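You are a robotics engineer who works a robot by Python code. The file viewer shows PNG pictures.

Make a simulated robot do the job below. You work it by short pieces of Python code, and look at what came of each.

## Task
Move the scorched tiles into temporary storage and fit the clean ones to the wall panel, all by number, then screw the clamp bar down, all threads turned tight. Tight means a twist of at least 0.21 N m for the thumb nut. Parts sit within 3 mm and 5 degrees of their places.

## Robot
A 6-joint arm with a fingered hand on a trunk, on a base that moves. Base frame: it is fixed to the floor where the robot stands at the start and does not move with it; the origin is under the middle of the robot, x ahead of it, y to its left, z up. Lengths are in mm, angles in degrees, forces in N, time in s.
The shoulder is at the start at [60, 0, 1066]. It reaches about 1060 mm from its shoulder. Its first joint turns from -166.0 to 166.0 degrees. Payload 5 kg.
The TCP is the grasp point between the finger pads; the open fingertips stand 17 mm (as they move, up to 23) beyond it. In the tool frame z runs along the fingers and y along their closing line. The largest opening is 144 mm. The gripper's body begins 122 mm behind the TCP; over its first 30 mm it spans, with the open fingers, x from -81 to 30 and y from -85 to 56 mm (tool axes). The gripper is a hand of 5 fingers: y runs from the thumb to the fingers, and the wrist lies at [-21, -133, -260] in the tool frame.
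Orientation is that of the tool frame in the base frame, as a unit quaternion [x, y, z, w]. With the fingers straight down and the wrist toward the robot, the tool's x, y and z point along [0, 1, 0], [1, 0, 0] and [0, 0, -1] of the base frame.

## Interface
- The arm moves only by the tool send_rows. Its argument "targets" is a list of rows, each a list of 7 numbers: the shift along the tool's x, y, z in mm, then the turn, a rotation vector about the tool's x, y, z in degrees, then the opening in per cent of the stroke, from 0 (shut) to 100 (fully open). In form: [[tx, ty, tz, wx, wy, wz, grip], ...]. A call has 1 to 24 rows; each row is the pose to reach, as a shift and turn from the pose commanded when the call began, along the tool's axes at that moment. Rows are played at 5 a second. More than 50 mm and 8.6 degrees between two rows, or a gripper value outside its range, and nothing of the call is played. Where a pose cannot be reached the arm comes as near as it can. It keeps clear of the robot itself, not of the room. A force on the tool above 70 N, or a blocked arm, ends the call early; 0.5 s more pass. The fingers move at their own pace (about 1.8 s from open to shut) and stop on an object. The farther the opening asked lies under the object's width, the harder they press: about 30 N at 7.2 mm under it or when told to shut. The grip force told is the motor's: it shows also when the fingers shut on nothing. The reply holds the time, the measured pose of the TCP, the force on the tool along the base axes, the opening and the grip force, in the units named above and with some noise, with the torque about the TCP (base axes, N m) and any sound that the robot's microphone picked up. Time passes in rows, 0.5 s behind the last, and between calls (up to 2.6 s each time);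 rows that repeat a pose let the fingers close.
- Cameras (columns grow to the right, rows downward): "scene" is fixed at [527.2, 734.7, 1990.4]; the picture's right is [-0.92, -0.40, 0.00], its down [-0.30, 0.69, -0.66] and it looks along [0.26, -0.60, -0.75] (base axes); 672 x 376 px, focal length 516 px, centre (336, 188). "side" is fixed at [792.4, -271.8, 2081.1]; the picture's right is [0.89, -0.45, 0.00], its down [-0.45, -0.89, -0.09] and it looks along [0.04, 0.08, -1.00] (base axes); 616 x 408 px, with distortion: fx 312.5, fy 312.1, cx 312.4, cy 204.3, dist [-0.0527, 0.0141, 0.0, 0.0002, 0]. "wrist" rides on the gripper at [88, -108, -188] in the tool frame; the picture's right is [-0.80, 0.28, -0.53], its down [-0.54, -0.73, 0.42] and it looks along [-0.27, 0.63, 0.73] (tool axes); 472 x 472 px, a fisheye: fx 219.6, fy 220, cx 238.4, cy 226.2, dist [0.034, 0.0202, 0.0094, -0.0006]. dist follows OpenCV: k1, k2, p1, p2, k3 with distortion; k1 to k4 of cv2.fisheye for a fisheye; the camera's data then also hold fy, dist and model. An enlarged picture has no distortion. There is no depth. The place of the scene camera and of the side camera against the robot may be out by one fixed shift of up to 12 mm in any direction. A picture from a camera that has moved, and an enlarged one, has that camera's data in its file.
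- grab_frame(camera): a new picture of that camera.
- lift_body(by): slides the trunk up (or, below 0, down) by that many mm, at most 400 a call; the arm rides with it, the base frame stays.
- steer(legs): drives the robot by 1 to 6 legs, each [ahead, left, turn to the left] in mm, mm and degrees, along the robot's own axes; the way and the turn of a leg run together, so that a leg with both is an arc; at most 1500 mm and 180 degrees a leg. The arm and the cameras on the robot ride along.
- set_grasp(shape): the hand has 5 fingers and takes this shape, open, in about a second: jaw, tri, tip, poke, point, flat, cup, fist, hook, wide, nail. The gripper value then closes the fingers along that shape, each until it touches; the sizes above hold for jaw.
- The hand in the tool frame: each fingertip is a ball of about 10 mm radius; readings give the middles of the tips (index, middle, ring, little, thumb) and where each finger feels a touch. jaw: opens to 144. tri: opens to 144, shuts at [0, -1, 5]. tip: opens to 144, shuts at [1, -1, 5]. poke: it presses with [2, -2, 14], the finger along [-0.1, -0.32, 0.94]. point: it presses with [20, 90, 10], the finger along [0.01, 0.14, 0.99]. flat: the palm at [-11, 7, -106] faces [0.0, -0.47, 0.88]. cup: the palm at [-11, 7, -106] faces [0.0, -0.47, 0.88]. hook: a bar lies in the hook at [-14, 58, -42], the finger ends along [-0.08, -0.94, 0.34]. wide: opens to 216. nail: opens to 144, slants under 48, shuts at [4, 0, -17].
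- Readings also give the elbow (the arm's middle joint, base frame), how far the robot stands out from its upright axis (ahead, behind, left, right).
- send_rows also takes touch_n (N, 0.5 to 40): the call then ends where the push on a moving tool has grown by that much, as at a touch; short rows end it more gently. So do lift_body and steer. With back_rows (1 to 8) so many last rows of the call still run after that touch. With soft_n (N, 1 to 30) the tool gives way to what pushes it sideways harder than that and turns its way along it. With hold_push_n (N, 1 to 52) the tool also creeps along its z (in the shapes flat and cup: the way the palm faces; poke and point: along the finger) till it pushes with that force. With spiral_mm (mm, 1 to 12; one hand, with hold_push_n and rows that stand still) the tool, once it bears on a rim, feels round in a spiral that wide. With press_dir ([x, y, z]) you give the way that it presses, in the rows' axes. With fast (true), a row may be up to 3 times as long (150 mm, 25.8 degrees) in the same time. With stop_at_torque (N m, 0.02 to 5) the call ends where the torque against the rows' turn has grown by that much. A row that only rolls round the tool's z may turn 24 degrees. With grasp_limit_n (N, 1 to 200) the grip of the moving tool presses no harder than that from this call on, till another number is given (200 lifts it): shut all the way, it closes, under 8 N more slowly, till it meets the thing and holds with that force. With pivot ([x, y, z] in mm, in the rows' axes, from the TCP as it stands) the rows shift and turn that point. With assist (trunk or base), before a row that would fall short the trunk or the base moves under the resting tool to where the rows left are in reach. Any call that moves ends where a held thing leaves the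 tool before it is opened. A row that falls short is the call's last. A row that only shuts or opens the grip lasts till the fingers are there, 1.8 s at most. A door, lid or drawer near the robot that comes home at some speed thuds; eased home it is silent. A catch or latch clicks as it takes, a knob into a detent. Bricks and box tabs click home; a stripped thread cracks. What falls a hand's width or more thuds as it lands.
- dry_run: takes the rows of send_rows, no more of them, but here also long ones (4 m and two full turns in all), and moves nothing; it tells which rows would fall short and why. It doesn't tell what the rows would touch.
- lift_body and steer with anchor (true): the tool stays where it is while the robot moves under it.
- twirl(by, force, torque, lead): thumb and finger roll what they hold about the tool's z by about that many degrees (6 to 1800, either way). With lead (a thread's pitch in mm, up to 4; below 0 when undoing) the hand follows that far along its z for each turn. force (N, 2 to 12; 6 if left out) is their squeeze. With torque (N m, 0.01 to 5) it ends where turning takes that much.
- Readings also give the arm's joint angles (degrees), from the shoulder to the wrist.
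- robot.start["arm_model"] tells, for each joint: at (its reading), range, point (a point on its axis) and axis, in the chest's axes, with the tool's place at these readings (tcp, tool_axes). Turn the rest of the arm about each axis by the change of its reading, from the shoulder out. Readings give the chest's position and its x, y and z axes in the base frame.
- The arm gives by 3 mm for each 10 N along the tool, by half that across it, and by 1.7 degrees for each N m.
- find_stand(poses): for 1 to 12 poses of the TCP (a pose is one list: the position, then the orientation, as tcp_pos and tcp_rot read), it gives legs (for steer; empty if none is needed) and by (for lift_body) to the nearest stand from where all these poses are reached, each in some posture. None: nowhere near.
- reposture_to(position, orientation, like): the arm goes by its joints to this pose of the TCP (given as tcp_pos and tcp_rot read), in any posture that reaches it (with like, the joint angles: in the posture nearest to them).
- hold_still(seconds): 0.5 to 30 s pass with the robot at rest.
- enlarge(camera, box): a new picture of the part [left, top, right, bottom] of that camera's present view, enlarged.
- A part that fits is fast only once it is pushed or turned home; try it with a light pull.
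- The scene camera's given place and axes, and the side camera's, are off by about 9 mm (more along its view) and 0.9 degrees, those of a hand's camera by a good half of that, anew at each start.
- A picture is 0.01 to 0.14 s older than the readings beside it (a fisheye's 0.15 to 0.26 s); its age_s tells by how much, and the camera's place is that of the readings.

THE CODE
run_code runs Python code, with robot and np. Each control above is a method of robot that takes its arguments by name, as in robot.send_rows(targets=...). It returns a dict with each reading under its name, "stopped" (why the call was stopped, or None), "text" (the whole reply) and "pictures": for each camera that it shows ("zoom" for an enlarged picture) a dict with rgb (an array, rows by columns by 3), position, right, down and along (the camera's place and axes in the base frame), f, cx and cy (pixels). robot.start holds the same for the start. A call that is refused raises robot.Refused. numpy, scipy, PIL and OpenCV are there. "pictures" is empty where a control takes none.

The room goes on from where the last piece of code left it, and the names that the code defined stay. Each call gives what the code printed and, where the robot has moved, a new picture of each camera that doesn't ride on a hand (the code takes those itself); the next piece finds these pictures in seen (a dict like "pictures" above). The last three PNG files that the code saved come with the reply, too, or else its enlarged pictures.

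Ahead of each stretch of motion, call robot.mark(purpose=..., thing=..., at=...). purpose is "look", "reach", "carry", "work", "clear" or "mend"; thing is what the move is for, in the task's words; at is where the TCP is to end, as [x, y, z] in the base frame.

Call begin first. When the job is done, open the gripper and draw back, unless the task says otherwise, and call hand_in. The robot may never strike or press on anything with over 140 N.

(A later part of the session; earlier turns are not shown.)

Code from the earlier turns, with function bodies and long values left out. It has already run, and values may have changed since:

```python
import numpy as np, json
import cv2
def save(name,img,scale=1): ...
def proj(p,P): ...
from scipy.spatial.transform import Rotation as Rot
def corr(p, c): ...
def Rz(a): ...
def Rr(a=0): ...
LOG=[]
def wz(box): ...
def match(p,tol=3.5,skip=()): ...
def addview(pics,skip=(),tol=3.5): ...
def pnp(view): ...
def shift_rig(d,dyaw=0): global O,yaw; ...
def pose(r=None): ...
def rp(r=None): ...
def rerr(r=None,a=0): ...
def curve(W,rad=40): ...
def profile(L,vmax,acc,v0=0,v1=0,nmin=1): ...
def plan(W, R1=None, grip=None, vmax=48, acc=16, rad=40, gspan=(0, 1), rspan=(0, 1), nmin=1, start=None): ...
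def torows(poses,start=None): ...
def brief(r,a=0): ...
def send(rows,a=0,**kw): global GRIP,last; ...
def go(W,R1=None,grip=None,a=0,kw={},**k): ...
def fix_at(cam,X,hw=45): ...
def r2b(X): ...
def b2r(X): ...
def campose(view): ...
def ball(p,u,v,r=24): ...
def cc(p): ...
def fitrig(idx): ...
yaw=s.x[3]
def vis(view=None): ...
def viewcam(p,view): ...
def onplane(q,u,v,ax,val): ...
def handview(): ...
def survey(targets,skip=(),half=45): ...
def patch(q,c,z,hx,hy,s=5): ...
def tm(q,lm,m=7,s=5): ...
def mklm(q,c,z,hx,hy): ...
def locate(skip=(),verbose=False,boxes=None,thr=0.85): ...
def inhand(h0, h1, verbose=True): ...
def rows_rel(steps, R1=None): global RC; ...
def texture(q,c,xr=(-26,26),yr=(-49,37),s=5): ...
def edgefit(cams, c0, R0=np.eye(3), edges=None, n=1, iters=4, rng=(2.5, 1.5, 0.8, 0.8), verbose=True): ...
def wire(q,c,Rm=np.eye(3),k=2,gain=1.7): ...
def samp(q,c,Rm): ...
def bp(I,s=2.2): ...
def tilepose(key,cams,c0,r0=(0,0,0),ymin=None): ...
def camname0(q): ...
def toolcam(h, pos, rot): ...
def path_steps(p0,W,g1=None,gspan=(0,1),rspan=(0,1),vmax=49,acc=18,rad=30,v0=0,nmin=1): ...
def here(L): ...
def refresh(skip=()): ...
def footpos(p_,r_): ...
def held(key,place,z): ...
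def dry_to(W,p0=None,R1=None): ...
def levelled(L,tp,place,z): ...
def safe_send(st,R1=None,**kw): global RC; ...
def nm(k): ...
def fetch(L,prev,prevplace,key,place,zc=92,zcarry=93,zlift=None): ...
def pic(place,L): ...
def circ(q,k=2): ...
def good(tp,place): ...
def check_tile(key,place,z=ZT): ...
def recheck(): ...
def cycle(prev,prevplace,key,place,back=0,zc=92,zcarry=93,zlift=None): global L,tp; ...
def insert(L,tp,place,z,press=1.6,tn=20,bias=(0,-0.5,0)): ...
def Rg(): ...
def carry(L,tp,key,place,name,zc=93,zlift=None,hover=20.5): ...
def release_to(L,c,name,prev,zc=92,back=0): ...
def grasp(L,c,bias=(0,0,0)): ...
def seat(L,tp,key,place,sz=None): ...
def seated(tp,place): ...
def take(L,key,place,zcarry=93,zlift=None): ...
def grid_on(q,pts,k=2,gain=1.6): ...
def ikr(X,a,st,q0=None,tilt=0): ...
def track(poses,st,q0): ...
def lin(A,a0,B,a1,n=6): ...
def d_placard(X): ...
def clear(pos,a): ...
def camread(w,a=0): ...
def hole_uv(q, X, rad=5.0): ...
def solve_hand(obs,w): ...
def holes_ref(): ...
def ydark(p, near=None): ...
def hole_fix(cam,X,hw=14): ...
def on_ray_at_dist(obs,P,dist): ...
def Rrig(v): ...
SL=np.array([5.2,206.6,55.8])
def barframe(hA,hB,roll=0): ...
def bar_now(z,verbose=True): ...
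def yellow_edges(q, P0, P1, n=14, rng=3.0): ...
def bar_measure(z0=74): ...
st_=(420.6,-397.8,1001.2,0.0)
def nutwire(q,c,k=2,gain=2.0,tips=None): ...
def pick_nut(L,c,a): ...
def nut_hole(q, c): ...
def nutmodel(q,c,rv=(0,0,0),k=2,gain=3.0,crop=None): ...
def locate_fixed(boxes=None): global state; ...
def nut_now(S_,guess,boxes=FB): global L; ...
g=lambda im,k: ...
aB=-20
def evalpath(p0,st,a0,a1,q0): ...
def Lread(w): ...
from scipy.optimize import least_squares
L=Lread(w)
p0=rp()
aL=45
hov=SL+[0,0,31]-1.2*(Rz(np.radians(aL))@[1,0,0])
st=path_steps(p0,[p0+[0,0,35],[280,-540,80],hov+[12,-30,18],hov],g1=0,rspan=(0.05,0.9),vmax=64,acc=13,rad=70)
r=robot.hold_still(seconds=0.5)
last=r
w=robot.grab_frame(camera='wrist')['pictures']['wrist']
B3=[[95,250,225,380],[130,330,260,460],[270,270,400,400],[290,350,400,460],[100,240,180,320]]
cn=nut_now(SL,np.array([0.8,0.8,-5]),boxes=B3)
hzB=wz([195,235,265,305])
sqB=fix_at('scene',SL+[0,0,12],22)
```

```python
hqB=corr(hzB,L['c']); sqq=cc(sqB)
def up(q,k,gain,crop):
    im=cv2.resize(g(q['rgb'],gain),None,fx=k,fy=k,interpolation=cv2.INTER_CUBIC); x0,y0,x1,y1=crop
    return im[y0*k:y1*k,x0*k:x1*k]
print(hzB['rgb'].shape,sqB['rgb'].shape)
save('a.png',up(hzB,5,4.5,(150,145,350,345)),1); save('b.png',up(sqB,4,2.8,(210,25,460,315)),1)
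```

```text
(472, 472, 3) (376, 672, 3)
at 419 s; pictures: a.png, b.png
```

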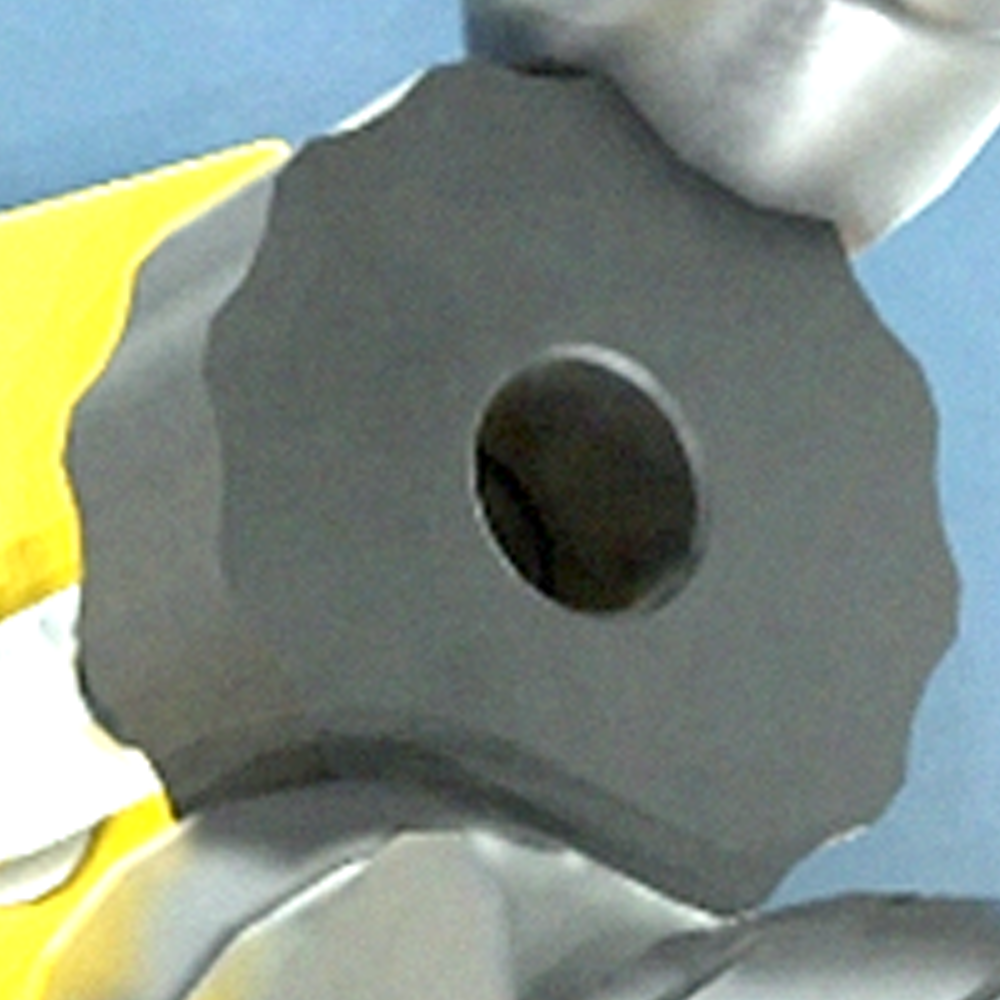

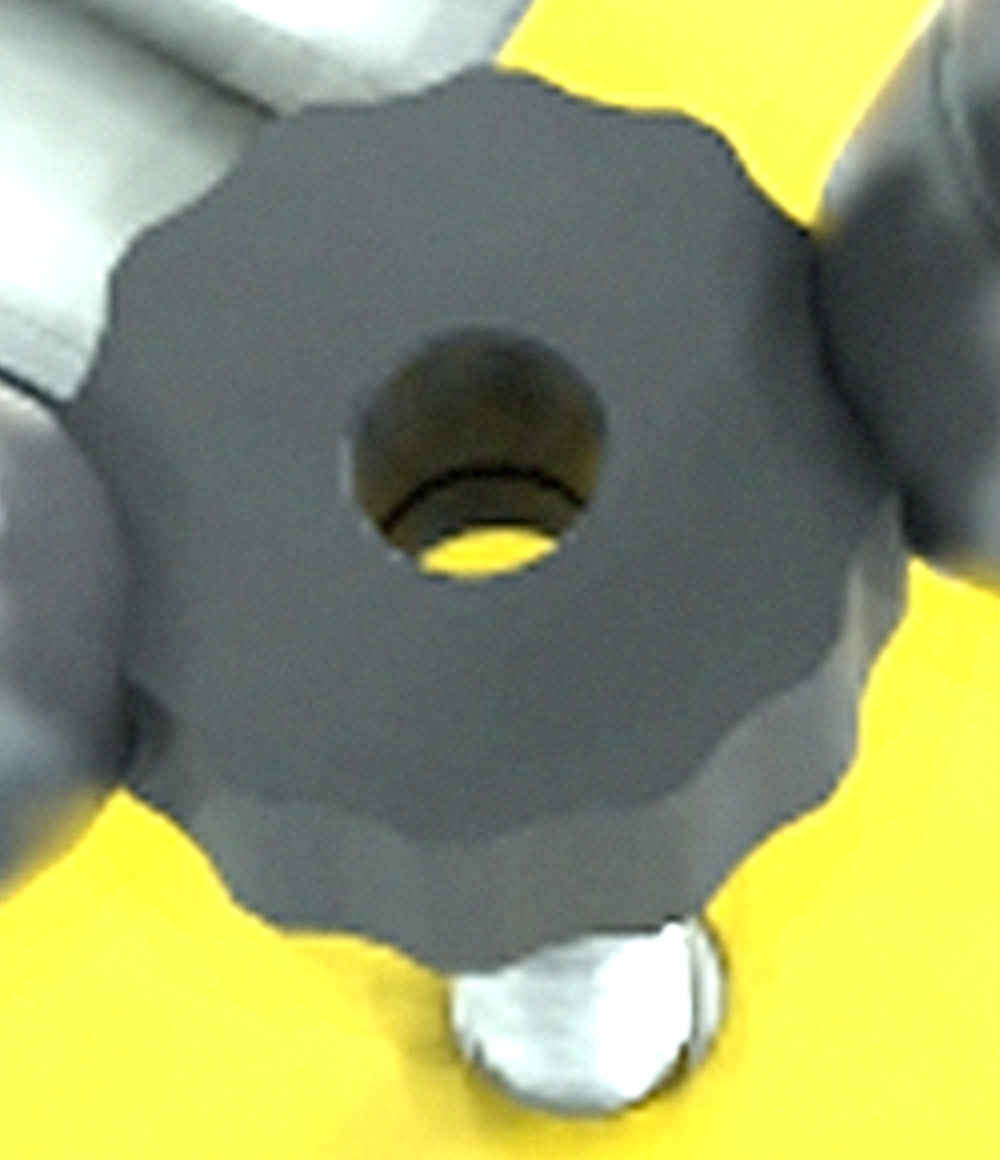

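```python
Wt=(np.array([[447,63],[297,152],[207,345],[230,580],[930,392],[960,608],[893,805],[745,912]])+0.5)/5-0.5+[150,145]
Wb=(np.array([[150,250],[66,445],[83,690]])+0.5)/5-0.5+[150,145]
St=(np.array([[497,67],[705,122],[285,117],[122,255],[830,655],[672,795],[447,842],[243,790]])+0.5)/4-0.5+[210,25]
Sb=(np.array([[260,922],[468,975],[845,780]])+0.5)/4-0.5+[210,25]
def crest(x,z):
    t=x[5]+np.arange(12)*np.pi/6; Rm=Rot.from_rotvec(np.radians([x[3],x[4],0])).as_matrix()
    return x[:3]+np.stack([x[6]*np.cos(t),x[6]*np.sin(t),z+0*t],1)@Rm.T
def res(x):
    o=[]
    for q,P,z in ((hqB,Wt,0),(hqB,Wb,-x[7]),(sqq,St,0),(sqq,Sb,-x[7])):
        uv=proj(q,r2b(crest(x,z)))
        for p in P:
            o.append(uv[np.argmin(np.linalg.norm(uv-p,axis=1))]-p)
    return np.concatenate(o)
best=min((least_squares(res,[*cn,0,0,ph,15.1,10.3]) for ph in np.linspace(0,np.pi/6,6)),key=lambda s:s.cost)
x=best.x; print((x[:3]-SL).round(2),x[3:].round(2),np.abs(best.fun).max().round(2),best.fun.std().round(2))
Rm=Rot.from_rotvec(np.radians([x[3],x[4],0])).as_matrix(); bot=x[:3]+Rm@[0,0,-15.5]; print('bottom',(bot-SL).round(2))
tyL=Rz(np.radians(aL))@[1,0,0]; txL=Rz(np.radians(aL))@[0,1,0]; print('tilt about tool y',np.array([x[3],x[4],0])@tyL,'about tool x',np.array([x[3],x[4],0])@txL)
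t=np.linspace(0,2*np.pi,40); ring=lambda c,r_:c+np.stack([r_*np.cos(t),r_*np.sin(t),0*t],1)
pl=[(ring(SL,4),''),(ring(SL-[0,0,11.6],4),''),(np.vstack([crest(x,0),crest(x,0)[:1]]),''),(np.vstack([crest(x,-x[7]),crest(x,-x[7])[:1]]),''),(bot+ring(np.zeros(3),4.3)@Rm.T,'')]
save('a.png',grid_on(hqB,pl,k=3,gain=3)[300:1100,300:1100],1.2); save('b.png',grid_on(sqq,pl,k=3,gain=2)[50:1000,550:1450],1)
```

```text
[ 2.79 -0.28 26.73] [-1.49  0.65 -0.04 15.03 10.34] 4.84 1.09
bottom [ 2.61 -0.68 11.24]
tilt about tool y -0.5887941307546295 about tool x 1.5143831097577278
at 419 s; pictures: a.png, b.png
```

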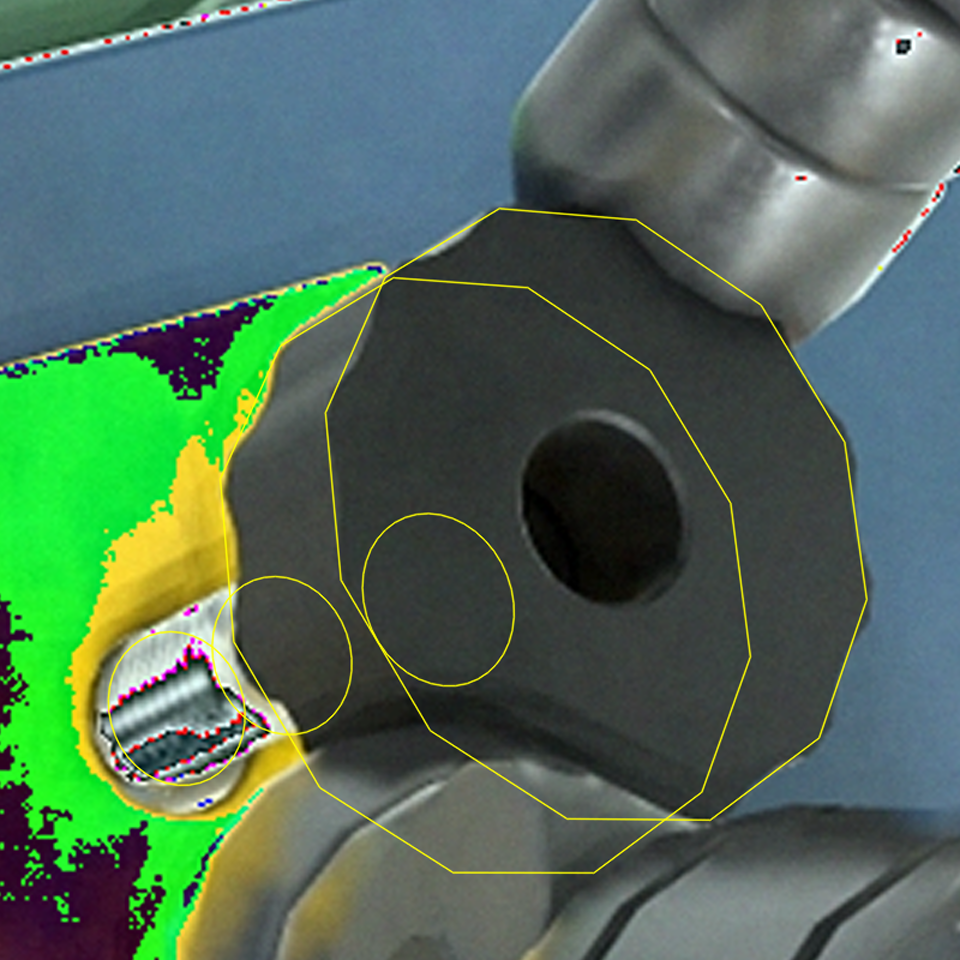

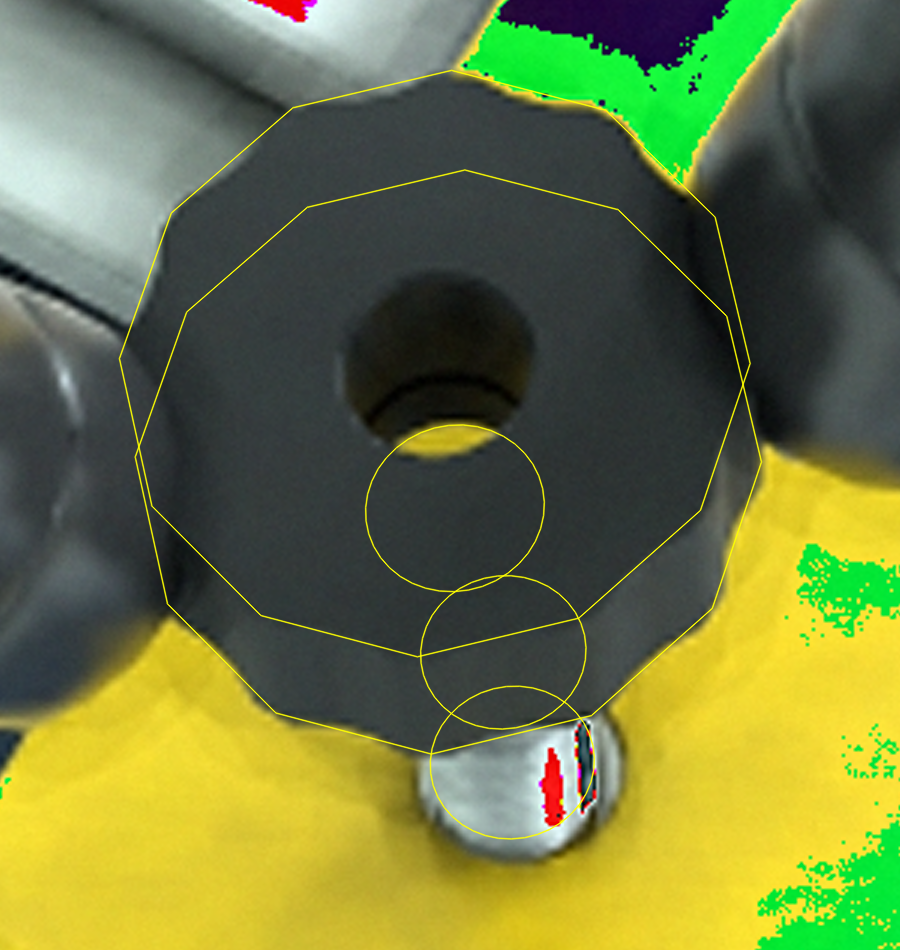

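```python
d=np.array([-2.7,0.9,-7.0])
r=send(rows_rel([(d*[0.6,0.6,0.35],1,0),(d*[1,1,0.75],1,0),(d,1,0)]),a=aL)
r=robot.hold_still(seconds=0.5); last=r; LOG.append(r); brief(r,aL)
cn=nut_now(SL,np.array([0,1.2,-3.4]),boxes=B3)
```

```text
t=420.2 rig=[  4.  206.8  78.4] rot=[ 0.07 -0.15 -0.1 ] F=[0.3, 0.2, -0.5] T=[0.03, 0.03, -0.01] w=26.1 gf=9.5 stop=None
   > touch: [[-0.3, 14.3, 4.5], -, -, -, [1.1, -15.4, 4.5]]
   > joints allow a turn about the tool's z of: [60.0, -90.0]
t=420.7 rig=[  4.2 206.8  78.5] rot=[ 0.07 -0.15 -0.21] F=[-0.4, -0.2, 0.3] T=[-0.03, -0.01, 0.01] w=26.1 gf=9.9 stop=None
   > mean force: [-0.08, -0.24, -0.14]
   > touch: [[0.6, 14.2, 4.3], -, -, -, [0.7, -14.9, 3.9]]
   seen [  4.9  205.53  78.59] [-1.500e-01 -3.000e-02  4.476e+01] n=8 med=0.13 out=0 | seen-read [ 0.1 -1.9 -0.1] [-0.05 -0.03 -0.06]
   nut [-0.35  0.19 19.38] [0.04 0.04] in hand [-0.05  1.26 -3.4 ] [293.3 329.1]
at 421 s; pictures: scene, side, a.png
```

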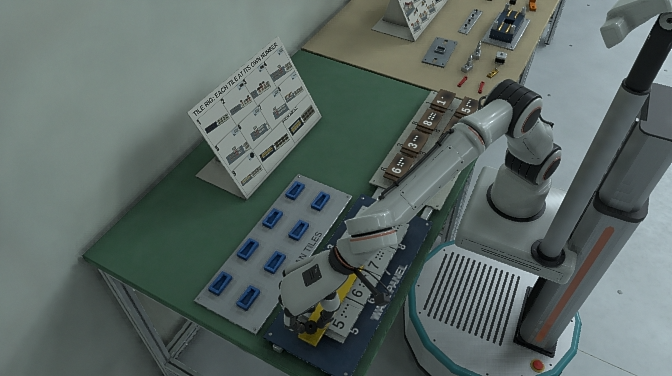

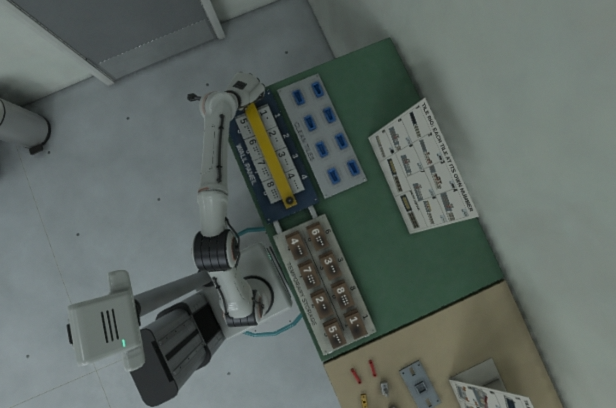

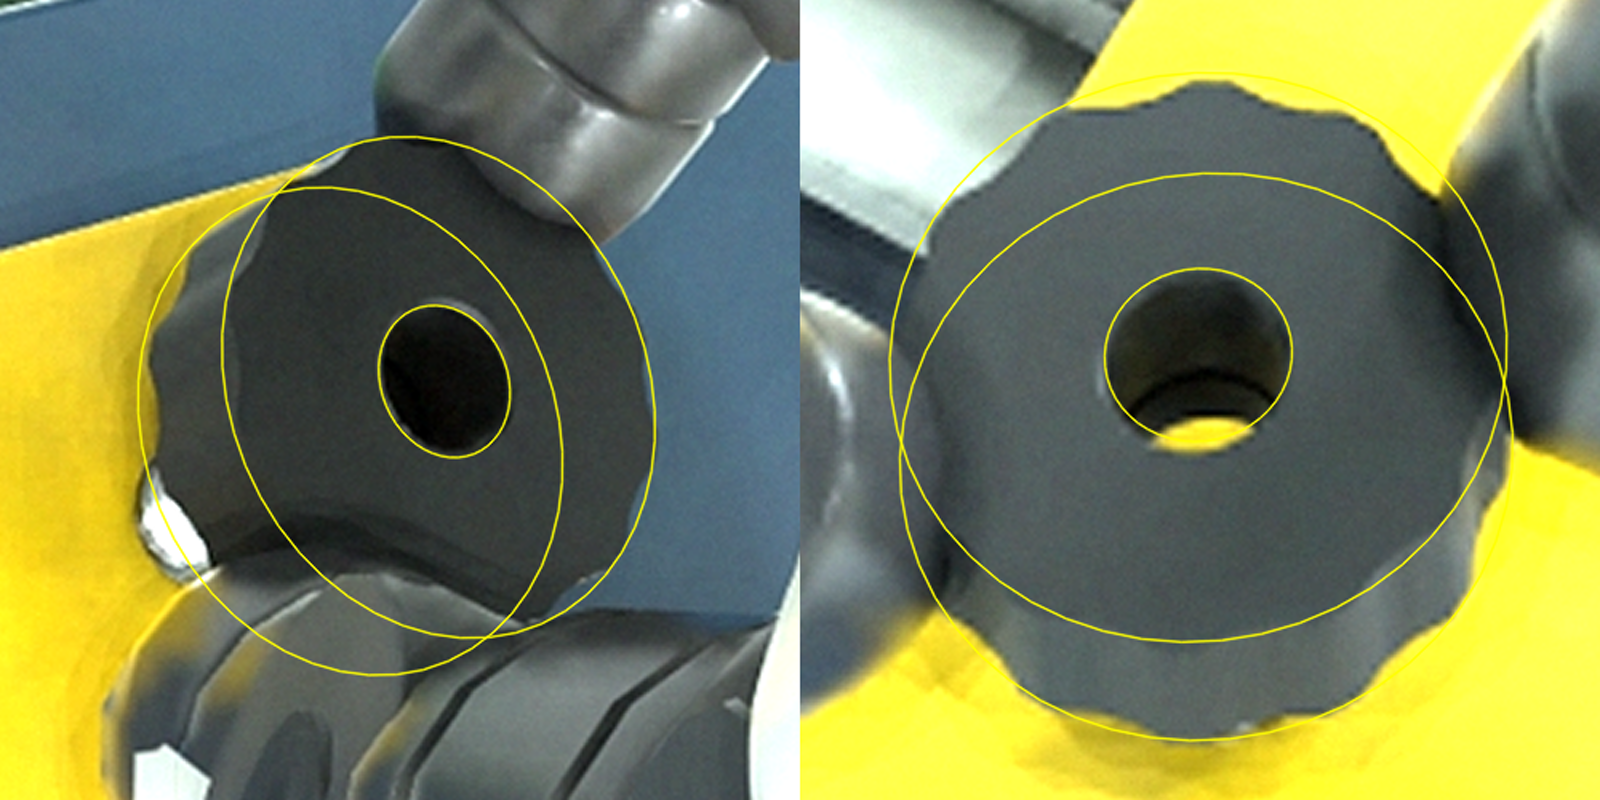

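```python
zs=[-2,-3.5,-5,-6.5,-8,-9,-10,-11,-12,-13]
r=send(rows_rel([([0.35,0.3,z],1,0) for z in zs]),a=aL,touch_n=2.5)
cn=nut_now(SL,np.array([0,1.2,-3.4]),boxes=B3)
```

```text
t=423.4 rig=[  4.  207.   68.2] rot=[ 0.07 -0.15 -0.21] F=[-0.1, -0.2, 0.1] T=[0.06, -0.01, -0.03] w=26.1 gf=10.4 stop=stopped in row 10: the force on the tool changed by as much as was asked; the commanded pose now lies on the row's line, as far along as the tool got
   > touch: [[-0.1, 14.1, 4.7], -, -, -, [0.9, -14.8, 4.5]]
   > joints allow a turn about the tool's z of: [60.0, -90.0]
   > stopped in row 10: the force on the tool changed by as much as was asked; the commanded pose now lies on the row's line, as far along as the tool got
   seen [  4.99 205.72  68.12] [-0.07 -0.18 44.79] n=11 med=0.14 out=0 | seen-read [ 0.4 -2.6  0.4] [-0.04  0.01 -0.02]
   nut [-0.12  0.23  8.58] [0.24 0.24] in hand [ 0.09  1.1  -3.74] [294.2 330.4]
at 423 s; pictures: scene, side, a.png
```

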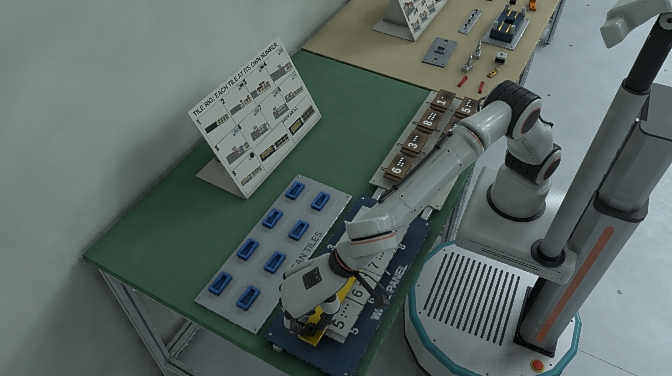

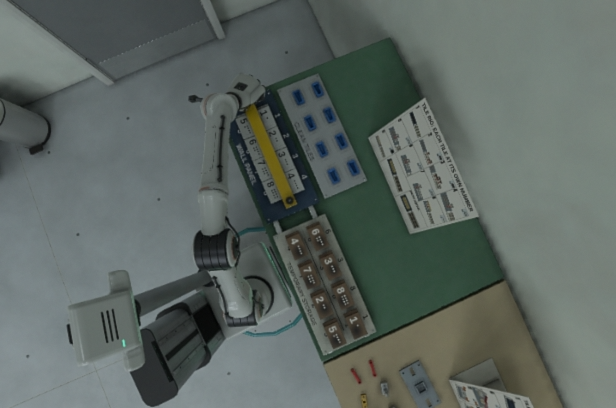

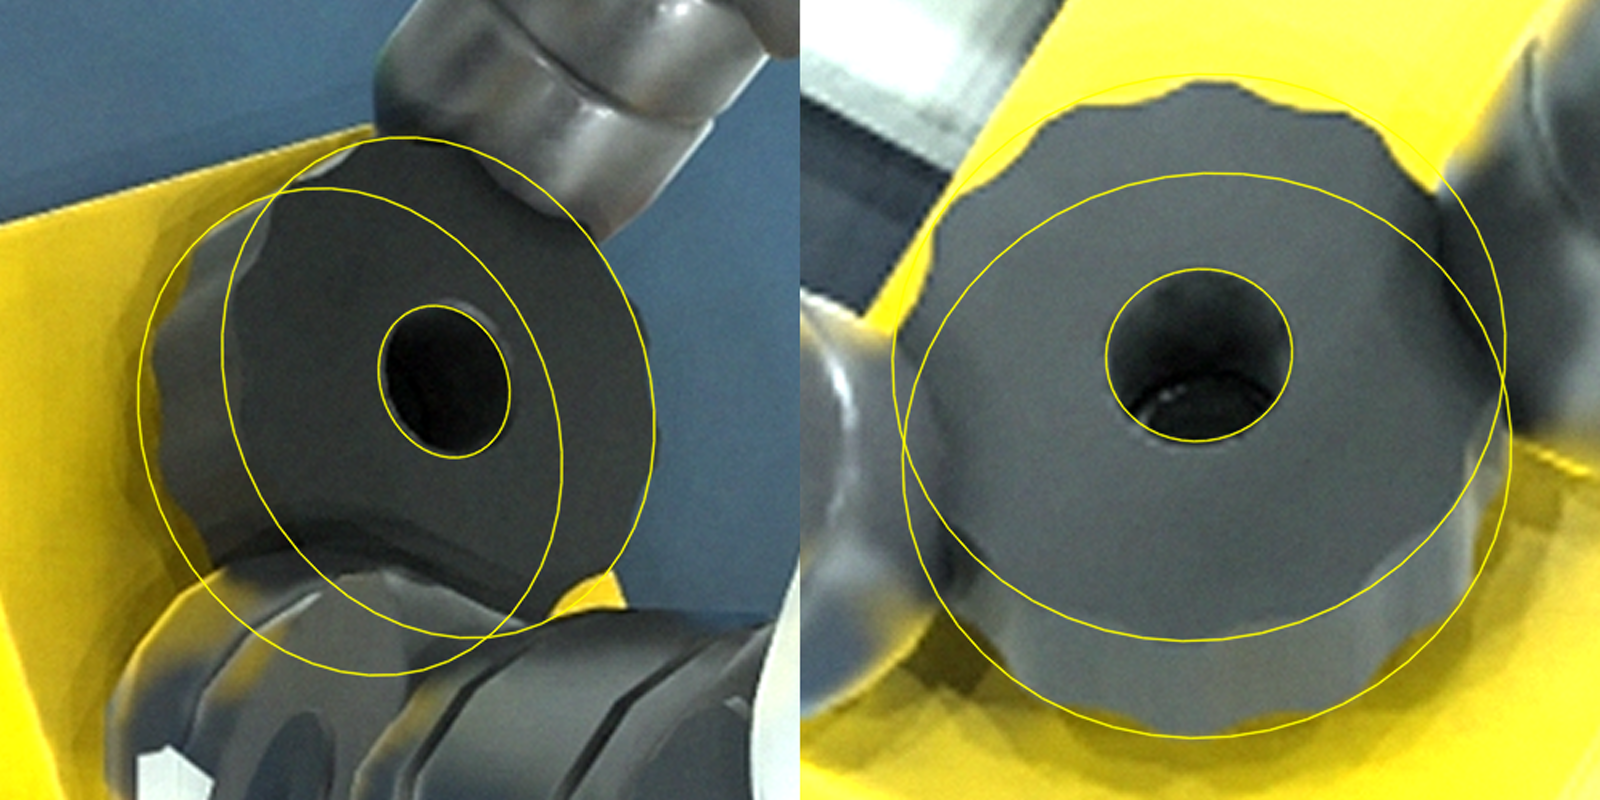

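```python
robot.mark(purpose="work",thing="second thumb nut",at=r2b(rp()+[0,0,-4]).round(0).tolist())
r=robot.twirl(by=1080,force=8,torque=0.1,lead=1.25); last=r; LOG.append(r); brief(r,aL); print(r['fingertips'])
cn=nut_now(SL,np.array([0,1.2,-4.5]),boxes=B3)
```

```text
t=471.1 rig=[  4.4 207.6  64.3] rot=[ 0.07 -0.15 -0.1 ] F=[-0.4, 0.6, -0.4] T=[-0.02, -0.01, 0.01] w=34.3 gf=0.1 stop=the twist at the wrist rose to the torque asked for
   > fingers rolled: 1028.0
   > strokes: 24
   > stopped: the twist at the wrist rose to the torque asked for
[[0.1, 25.0, 6.1], [-11.8, -4.1, -72.7], [-34.9, -9.2, -82.9], [-52.2, -10.4, -91.6], [0.3, -29.4, 3.8]]
   seen [  4.97 206.19  64.13] [-0.18 -0.05 44.82] n=11 med=0.15 out=0 | seen-read [ 0.9 -0.3 -0.2] [-0.04 -0.11  0.02]
   nut [-0.36  0.35  4.39] [0.2 0.2] in hand [-0.13  0.76 -3.94] [293.2 332.6]
at 471 s; pictures: scene, side, a.png
```

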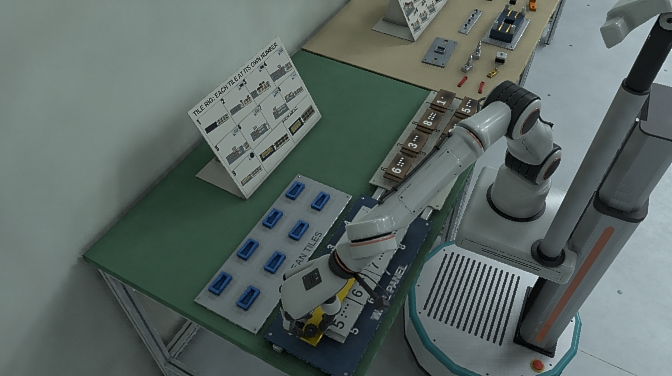

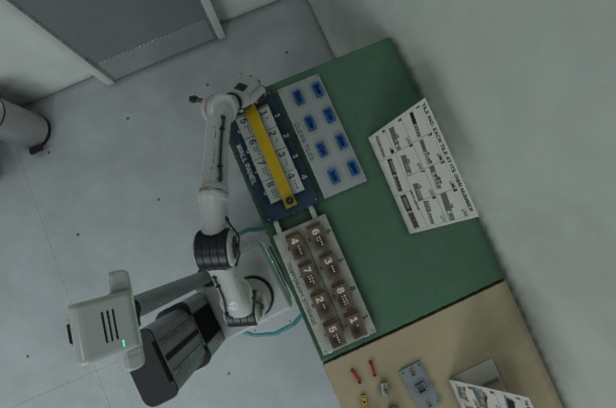

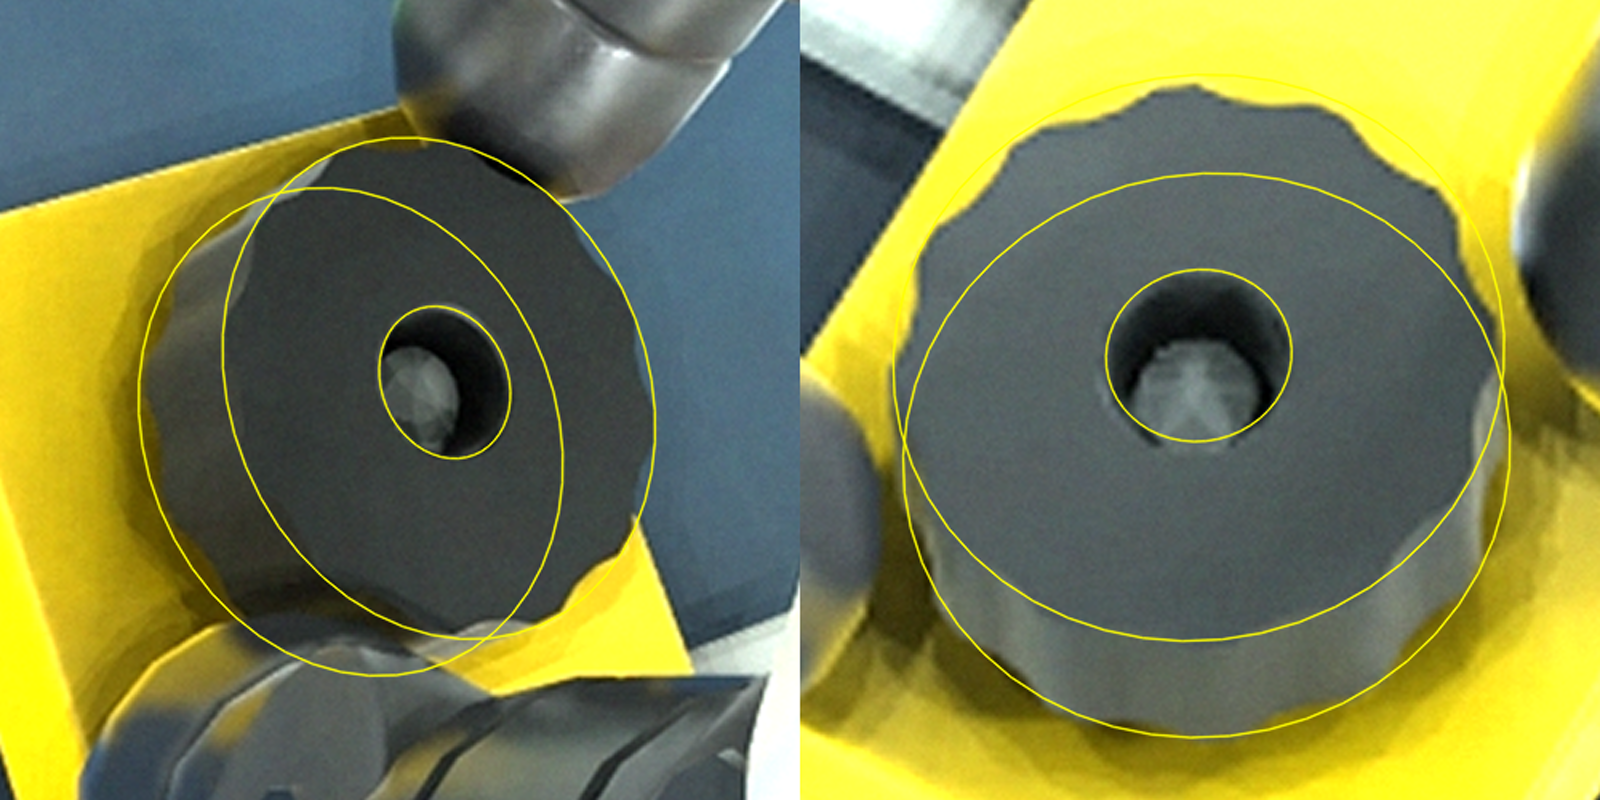

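```python
s0=fix_at('scene',SL+[0,0,4],22)
RC=Rr(aL)
r=send(rows_rel([([-0.1,-0.5,0],1,0),([-0.1,-0.5,0],1,0),([-0.1,-0.5,0],1,0)]),a=aL,grasp_limit_n=30); print(r['fingertips'])
s1=fix_at('scene',SL+[0,0,4],22); h1=wz([195,235,265,305])
tc=r['touch']; ok=tc[0] is not None and tc[4] is not None and abs(tc[0][0]+tc[4][0])/2<2.5 and np.linalg.norm(r['mean force'])<8
print(ok)
if ok:
    rows=[[0,0,0,0,0,2.2*i,0] for i in range(1,25)]
    r=send(rows,a=aL,stop_at_torque=0.28,pivot=[0.5,0,0]); print(r['fingertips'])
s2=fix_at('scene',SL+[0,0,4],22); h2=wz([195,235,265,305])
save('a.png',np.hstack([g(s['rgb'],2.4)[:,150:520] for s in (s0,s1,s2)]),1.5)
save('b.png',np.hstack([g(s['rgb'],3) for s in (h1,h2)]),1.5)
```

```text
t=472.8 rig=[  3.  209.7  63.1] rot=[0.   0.   0.15] F=[-1.5, 6.8, 0.4] T=[0.11, 0.08, 0.14] w=19.5 gf=29.8 stop=None
   > mean force: [-3.48, 1.43, -0.07]
   > touch: [[2.1, 13.2, 6.2], -, -, -, [2.0, -14.8, 3.9]]
   > joints allow a turn about the tool's z of: [60.0, -90.0]
[[3.3, 18.6, 5.9], [-11.8, -5.1, -81.2], [-34.9, -8.7, -90.9], [-51.6, -9.2, -99.1], [3.9, -22.9, 4.6]]
True
t=479.3 rig=[  3.8 210.9  64.1] rot=[ 3.700e-01 -1.000e-02 -4.216e+01] F=[-2.5, 1.6, -0.5] T=[0.03, -0.05, -0.12] w=20.2 gf=29.7 stop=stopped in row 21: the torque grew by the amount asked; the commanded pose is now the measured one
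   > touch: [[4.4, 11.9, 6.2], -, -, -, [-0.1, -14.8, 4.2]]
   > joints allow a turn about the tool's z of: [20.0, -130.0]
   > stopped in row 21: the torque grew by the amount asked; the commanded pose is now the measured one
[[7.6, 18.1, 5.3], [-12.6, -3.3, -83.5], [-35.6, -7.1, -92.9], [-51.6, -7.6, -99.6], [0.7, -23.1, 4.4]]
at 479 s; pictures: scene, side, a.png, b.png
```

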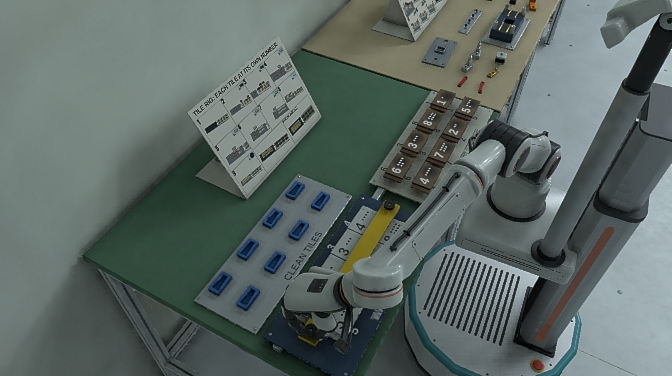

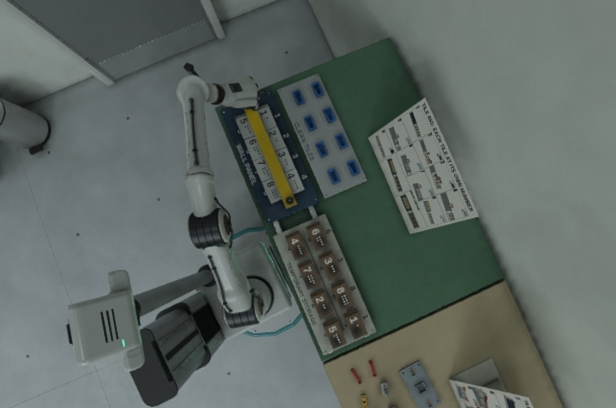

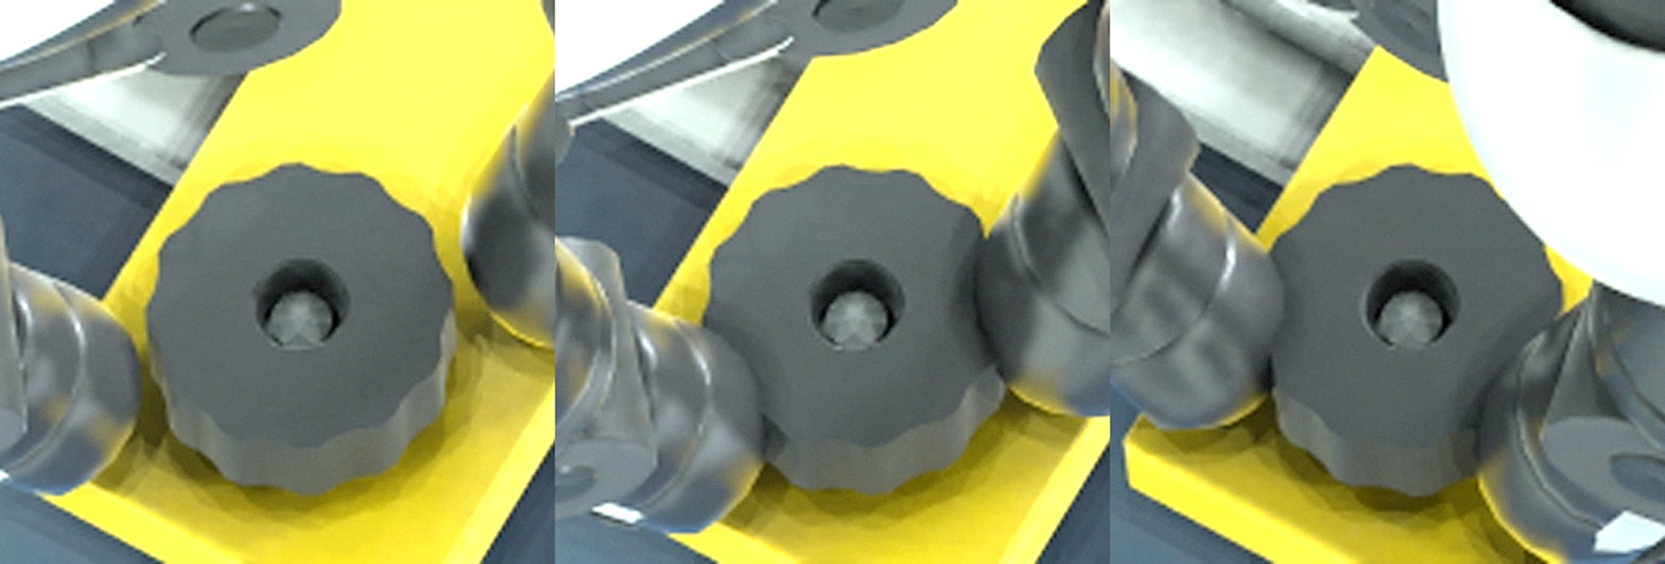

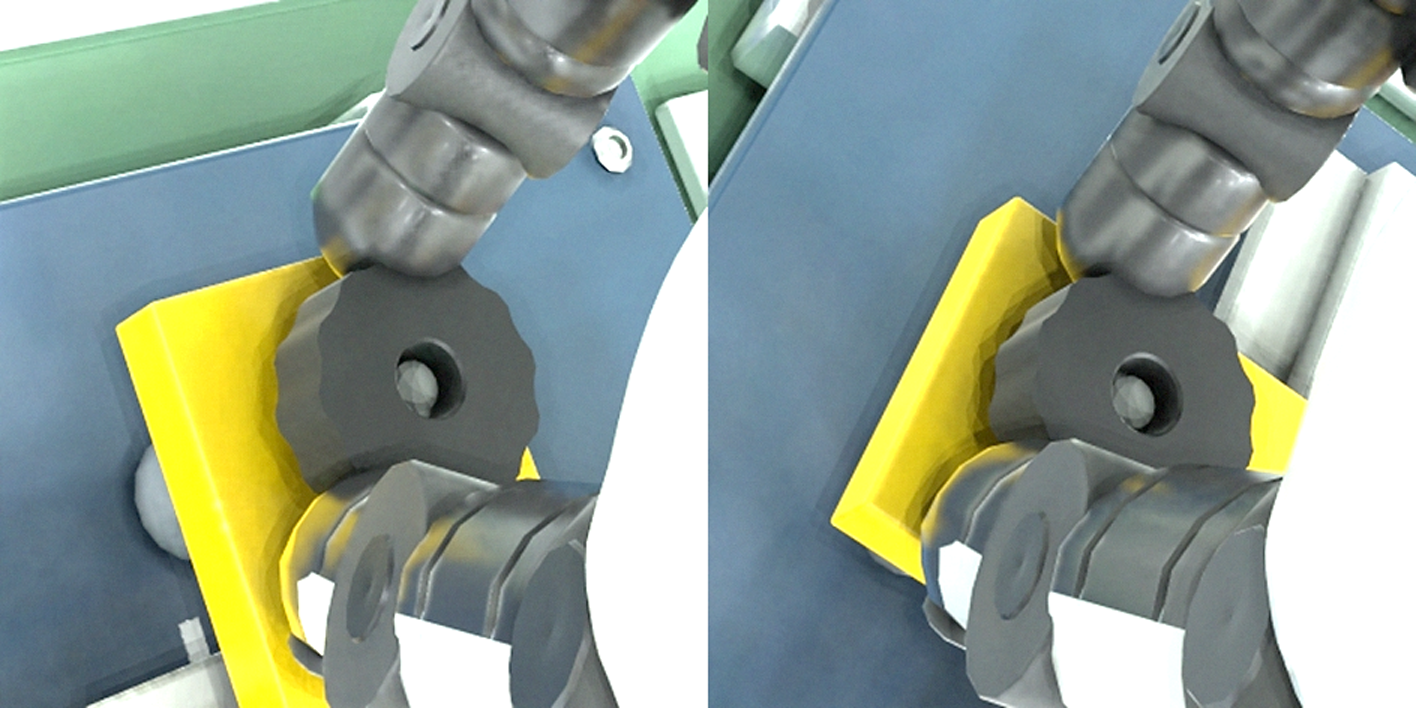

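```python
A=aL-42.2
for i in range(2):
    r=robot.hold_still(seconds=0.5); last=r; LOG.append(r); brief(r,A); print(r['fingertips'])
s3=fix_at('scene',SL+[0,0,4],22); h3=wz([195,235,265,305])
def phase(q,zz=4.4):
    # flute phase from the nut's top outline, radial edge search
    q=cc(q); c=SL+[-0.2,0.4,zz]; gi=cv2.GaussianBlur(q['rgb'].astype(np.float32),(0,0),0.8)
    t=np.radians(np.arange(-135,-55,1.0)); rr=np.arange(12.5,17,0.05); out=[]
    for a_ in t:
        uv=proj(q,r2b(c+np.stack([rr*np.cos(a_),rr*np.sin(a_),0*rr],1))).astype(np.float32)
        v=cv2.remap(gi,uv[None,:,0],uv[None,:,1],cv2.INTER_LINEAR)[0]; v=v[:,0]-v[:,2]; out.append(rr[np.argmax(np.gradient(v))])
    out=np.array(out); M=np.stack([np.cos(12*t),np.sin(12*t),t*0+1,t,t*t],1); k=np.linalg.lstsq(M,out,rcond=None)[0]
    return round(np.degrees(np.arctan2(k[1],k[0]))/12,1),round(np.hypot(k[0],k[1]),2)
print([phase(s) for s in (s0,s1,s2,s3)])
save('a.png',np.hstack([g(s['rgb'],2.4)[:,100:570] for s in (s2,s3)]),1.7)
save('b.png',np.hstack([g(s['rgb'],3) for s in (h2,h3)]),1.5)
```

```text
t=479.8 rig=[  3.7 211.1  64. ] rot=[ 0.25 -0.07 -0.37] F=[-2.3, 0.4, 0.2] T=[0.03, -0.01, -0.1] w=20.1 gf=29.5 stop=None
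   > mean force: [-2.1, 1.38, 0.39]
   > touch: [[4.4, 11.6, 6.9], -, -, -, [0.5, -14.6, 3.9]]
[[7.6, 18.1, 5.3], [-11.2, -3.2, -82.4], [-35.6, -7.1, -92.9], [-51.6, -7.6, -99.6], [0.7, -23.1, 4.4]]
t=480.3 rig=[  3.8 211.1  64. ] rot=[ 0.25 -0.07 -0.37] F=[-2.2, -0.2, 0.2] T=[0.03, 0.01, -0.06] w=20.1 gf=29.5 stop=None
   > mean force: [-2.0, 0.12, -0.09]
   > touch: [[3.9, 12.6, 6.4], -, -, -, [1.4, -15.2, 4.4]]
[[7.6, 18.1, 5.3], [-11.2, -3.2, -82.4], [-35.6, -7.1, -92.9], [-51.6, -7.6, -99.6], [0.7, -23.1, 4.4]]
[(np.float64(2.8), np.float64(0.42)), (np.float64(10.0), np.float64(0.42)), (np.float64(4.7), np.float64(0.58)), (np.float64(-2.5), np.float64(0.26))]
at 480 s; pictures: scene, side, a.png, b.png
```

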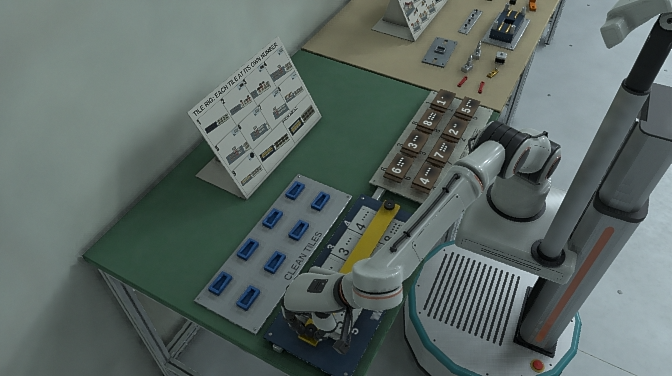

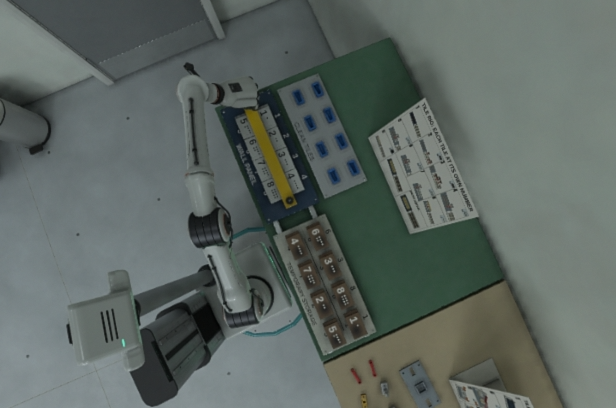

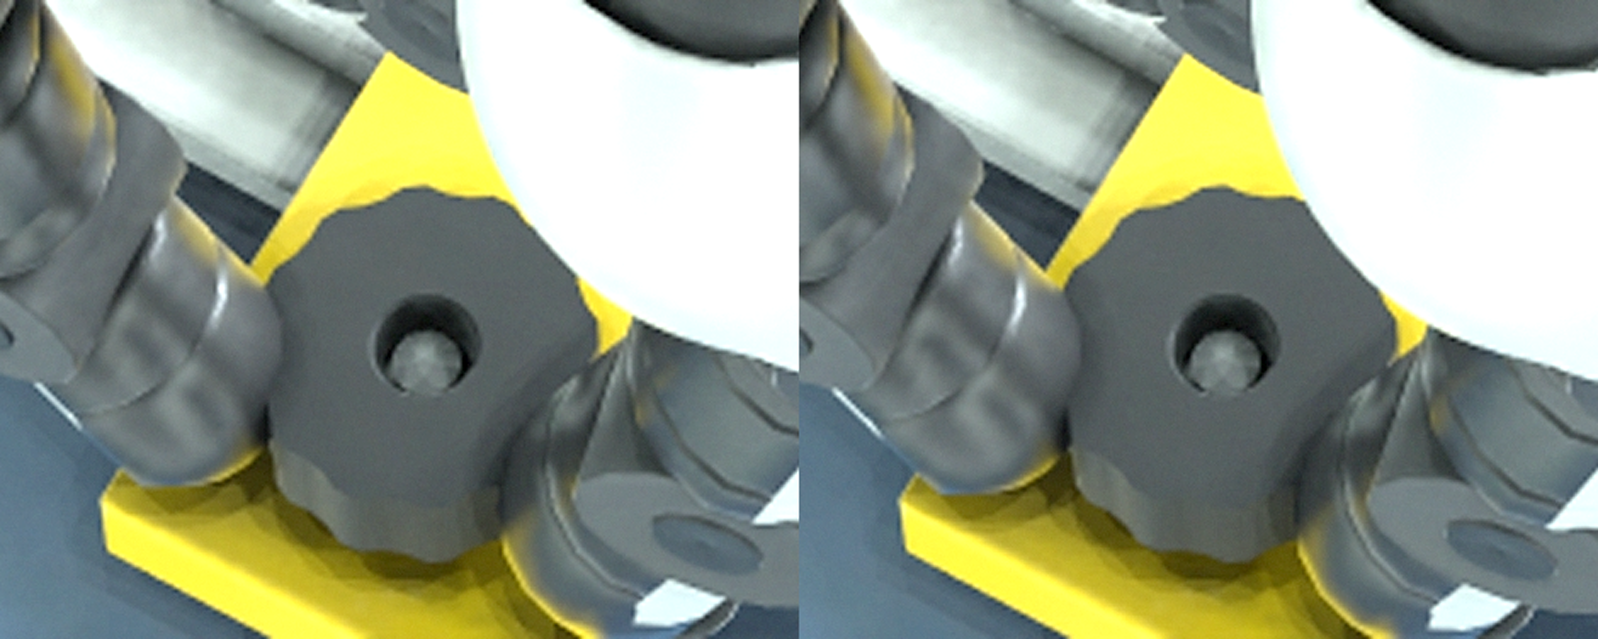

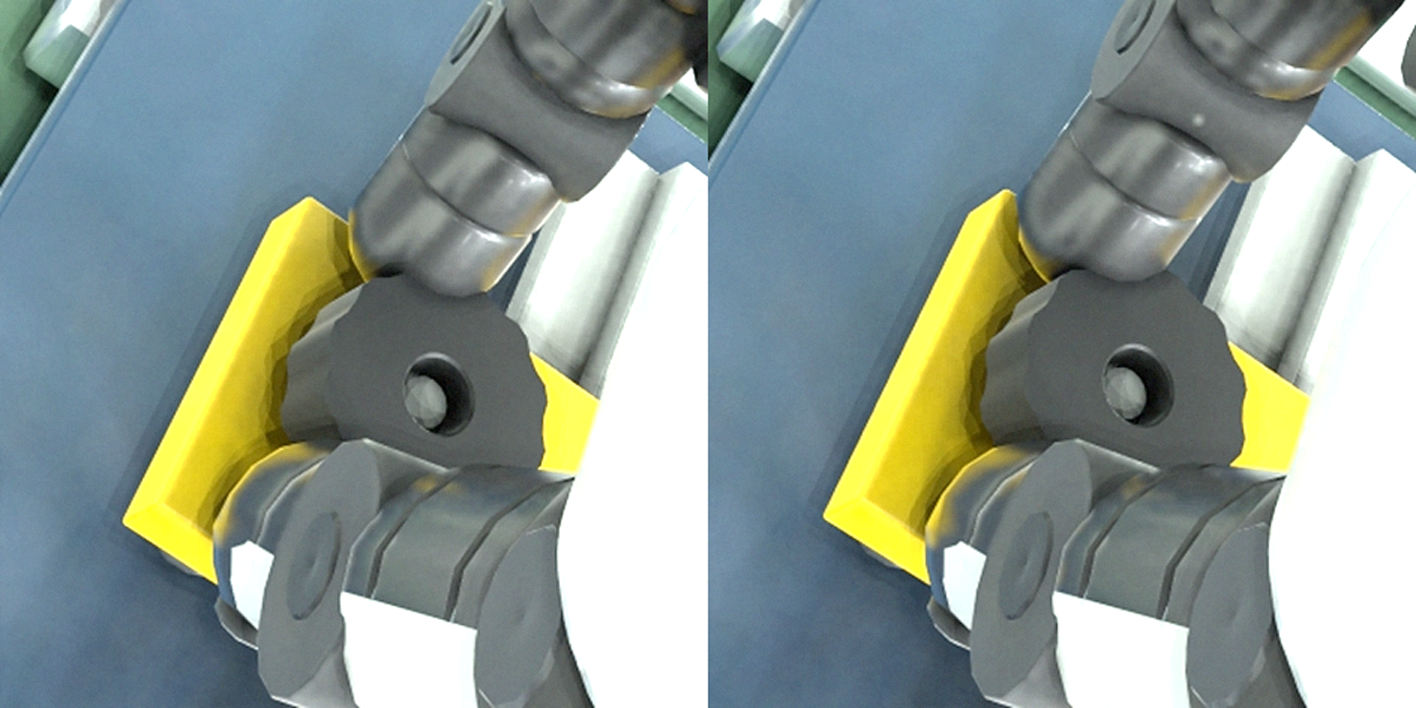

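```python
R0=pose([l for l in LOG if l['clock']==479.3][0])[1]; U,_,Vt=np.linalg.svd(R0); RC=U@Vt
d=np.array([4.3,207.1,64.3])-rp()
robot.mark(purpose="mend",thing="second thumb nut",at=r2b(rp()+d).round(0).tolist())
fs=[0.12,0.3,0.48,0.66,0.84,0.96,1]
stp=[([0,0,0.6],0,29)]+[(d*min(1,2*f)+[0,0,1.2*np.sin(np.pi*min(f+0.15,1))],f,29) for f in fs]
r=send(rows_rel(stp,Rr(aL)),a=aL)
r=robot.hold_still(seconds=0.5); last=r; LOG.append(r); brief(r,aL); print(r['fingertips'])
s4=fix_at('scene',SL+[0,0,4],22); print(phase(s4))
cn=nut_now(SL,np.array([0,1.2,-4.2]),boxes=B3)
```

```text
t=483.1 rig=[  4.4 206.5  64.1] rot=[ 0.17 -0.19  0.05] F=[-0.2, 0.6, 0.6] T=[-0.02, 0.01, -0.01] w=41.4 gf=0.1 stop=None
   > joints allow a turn about the tool's z of: [60.0, -90.0]
t=483.6 rig=[  4.3 206.6  64.3] rot=[ 0.32 -0.12 -0.  ] F=[0.1, 0.0, -0.3] T=[-0.02, 0.03, -0.01] w=41.4 gf=0.1 stop=None
   > mean force: [-0.48, -0.08, -0.32]
[[1.5, 30.9, 5.7], [-13.1, -5.9, -67.1], [-36.0, -9.9, -79.7], [-52.0, -12.2, -88.2], [0.6, -33.5, 4.0]]
(np.float64(2.6), np.float64(0.42))
   seen [  5.41 206.3   64.54] [ 0.16 -0.38 44.94] n=11 med=0.14 out=0 | seen-read [ 0.5 -1.2 -0. ] [-0.04 -0.06 -0.08]
   nut [-0.26  0.32  4.36] [0.3 0.3] in hand [-0.46  0.62 -4.38] [291.4 334.7]
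at 484 s; pictures: scene, side, a.png
```

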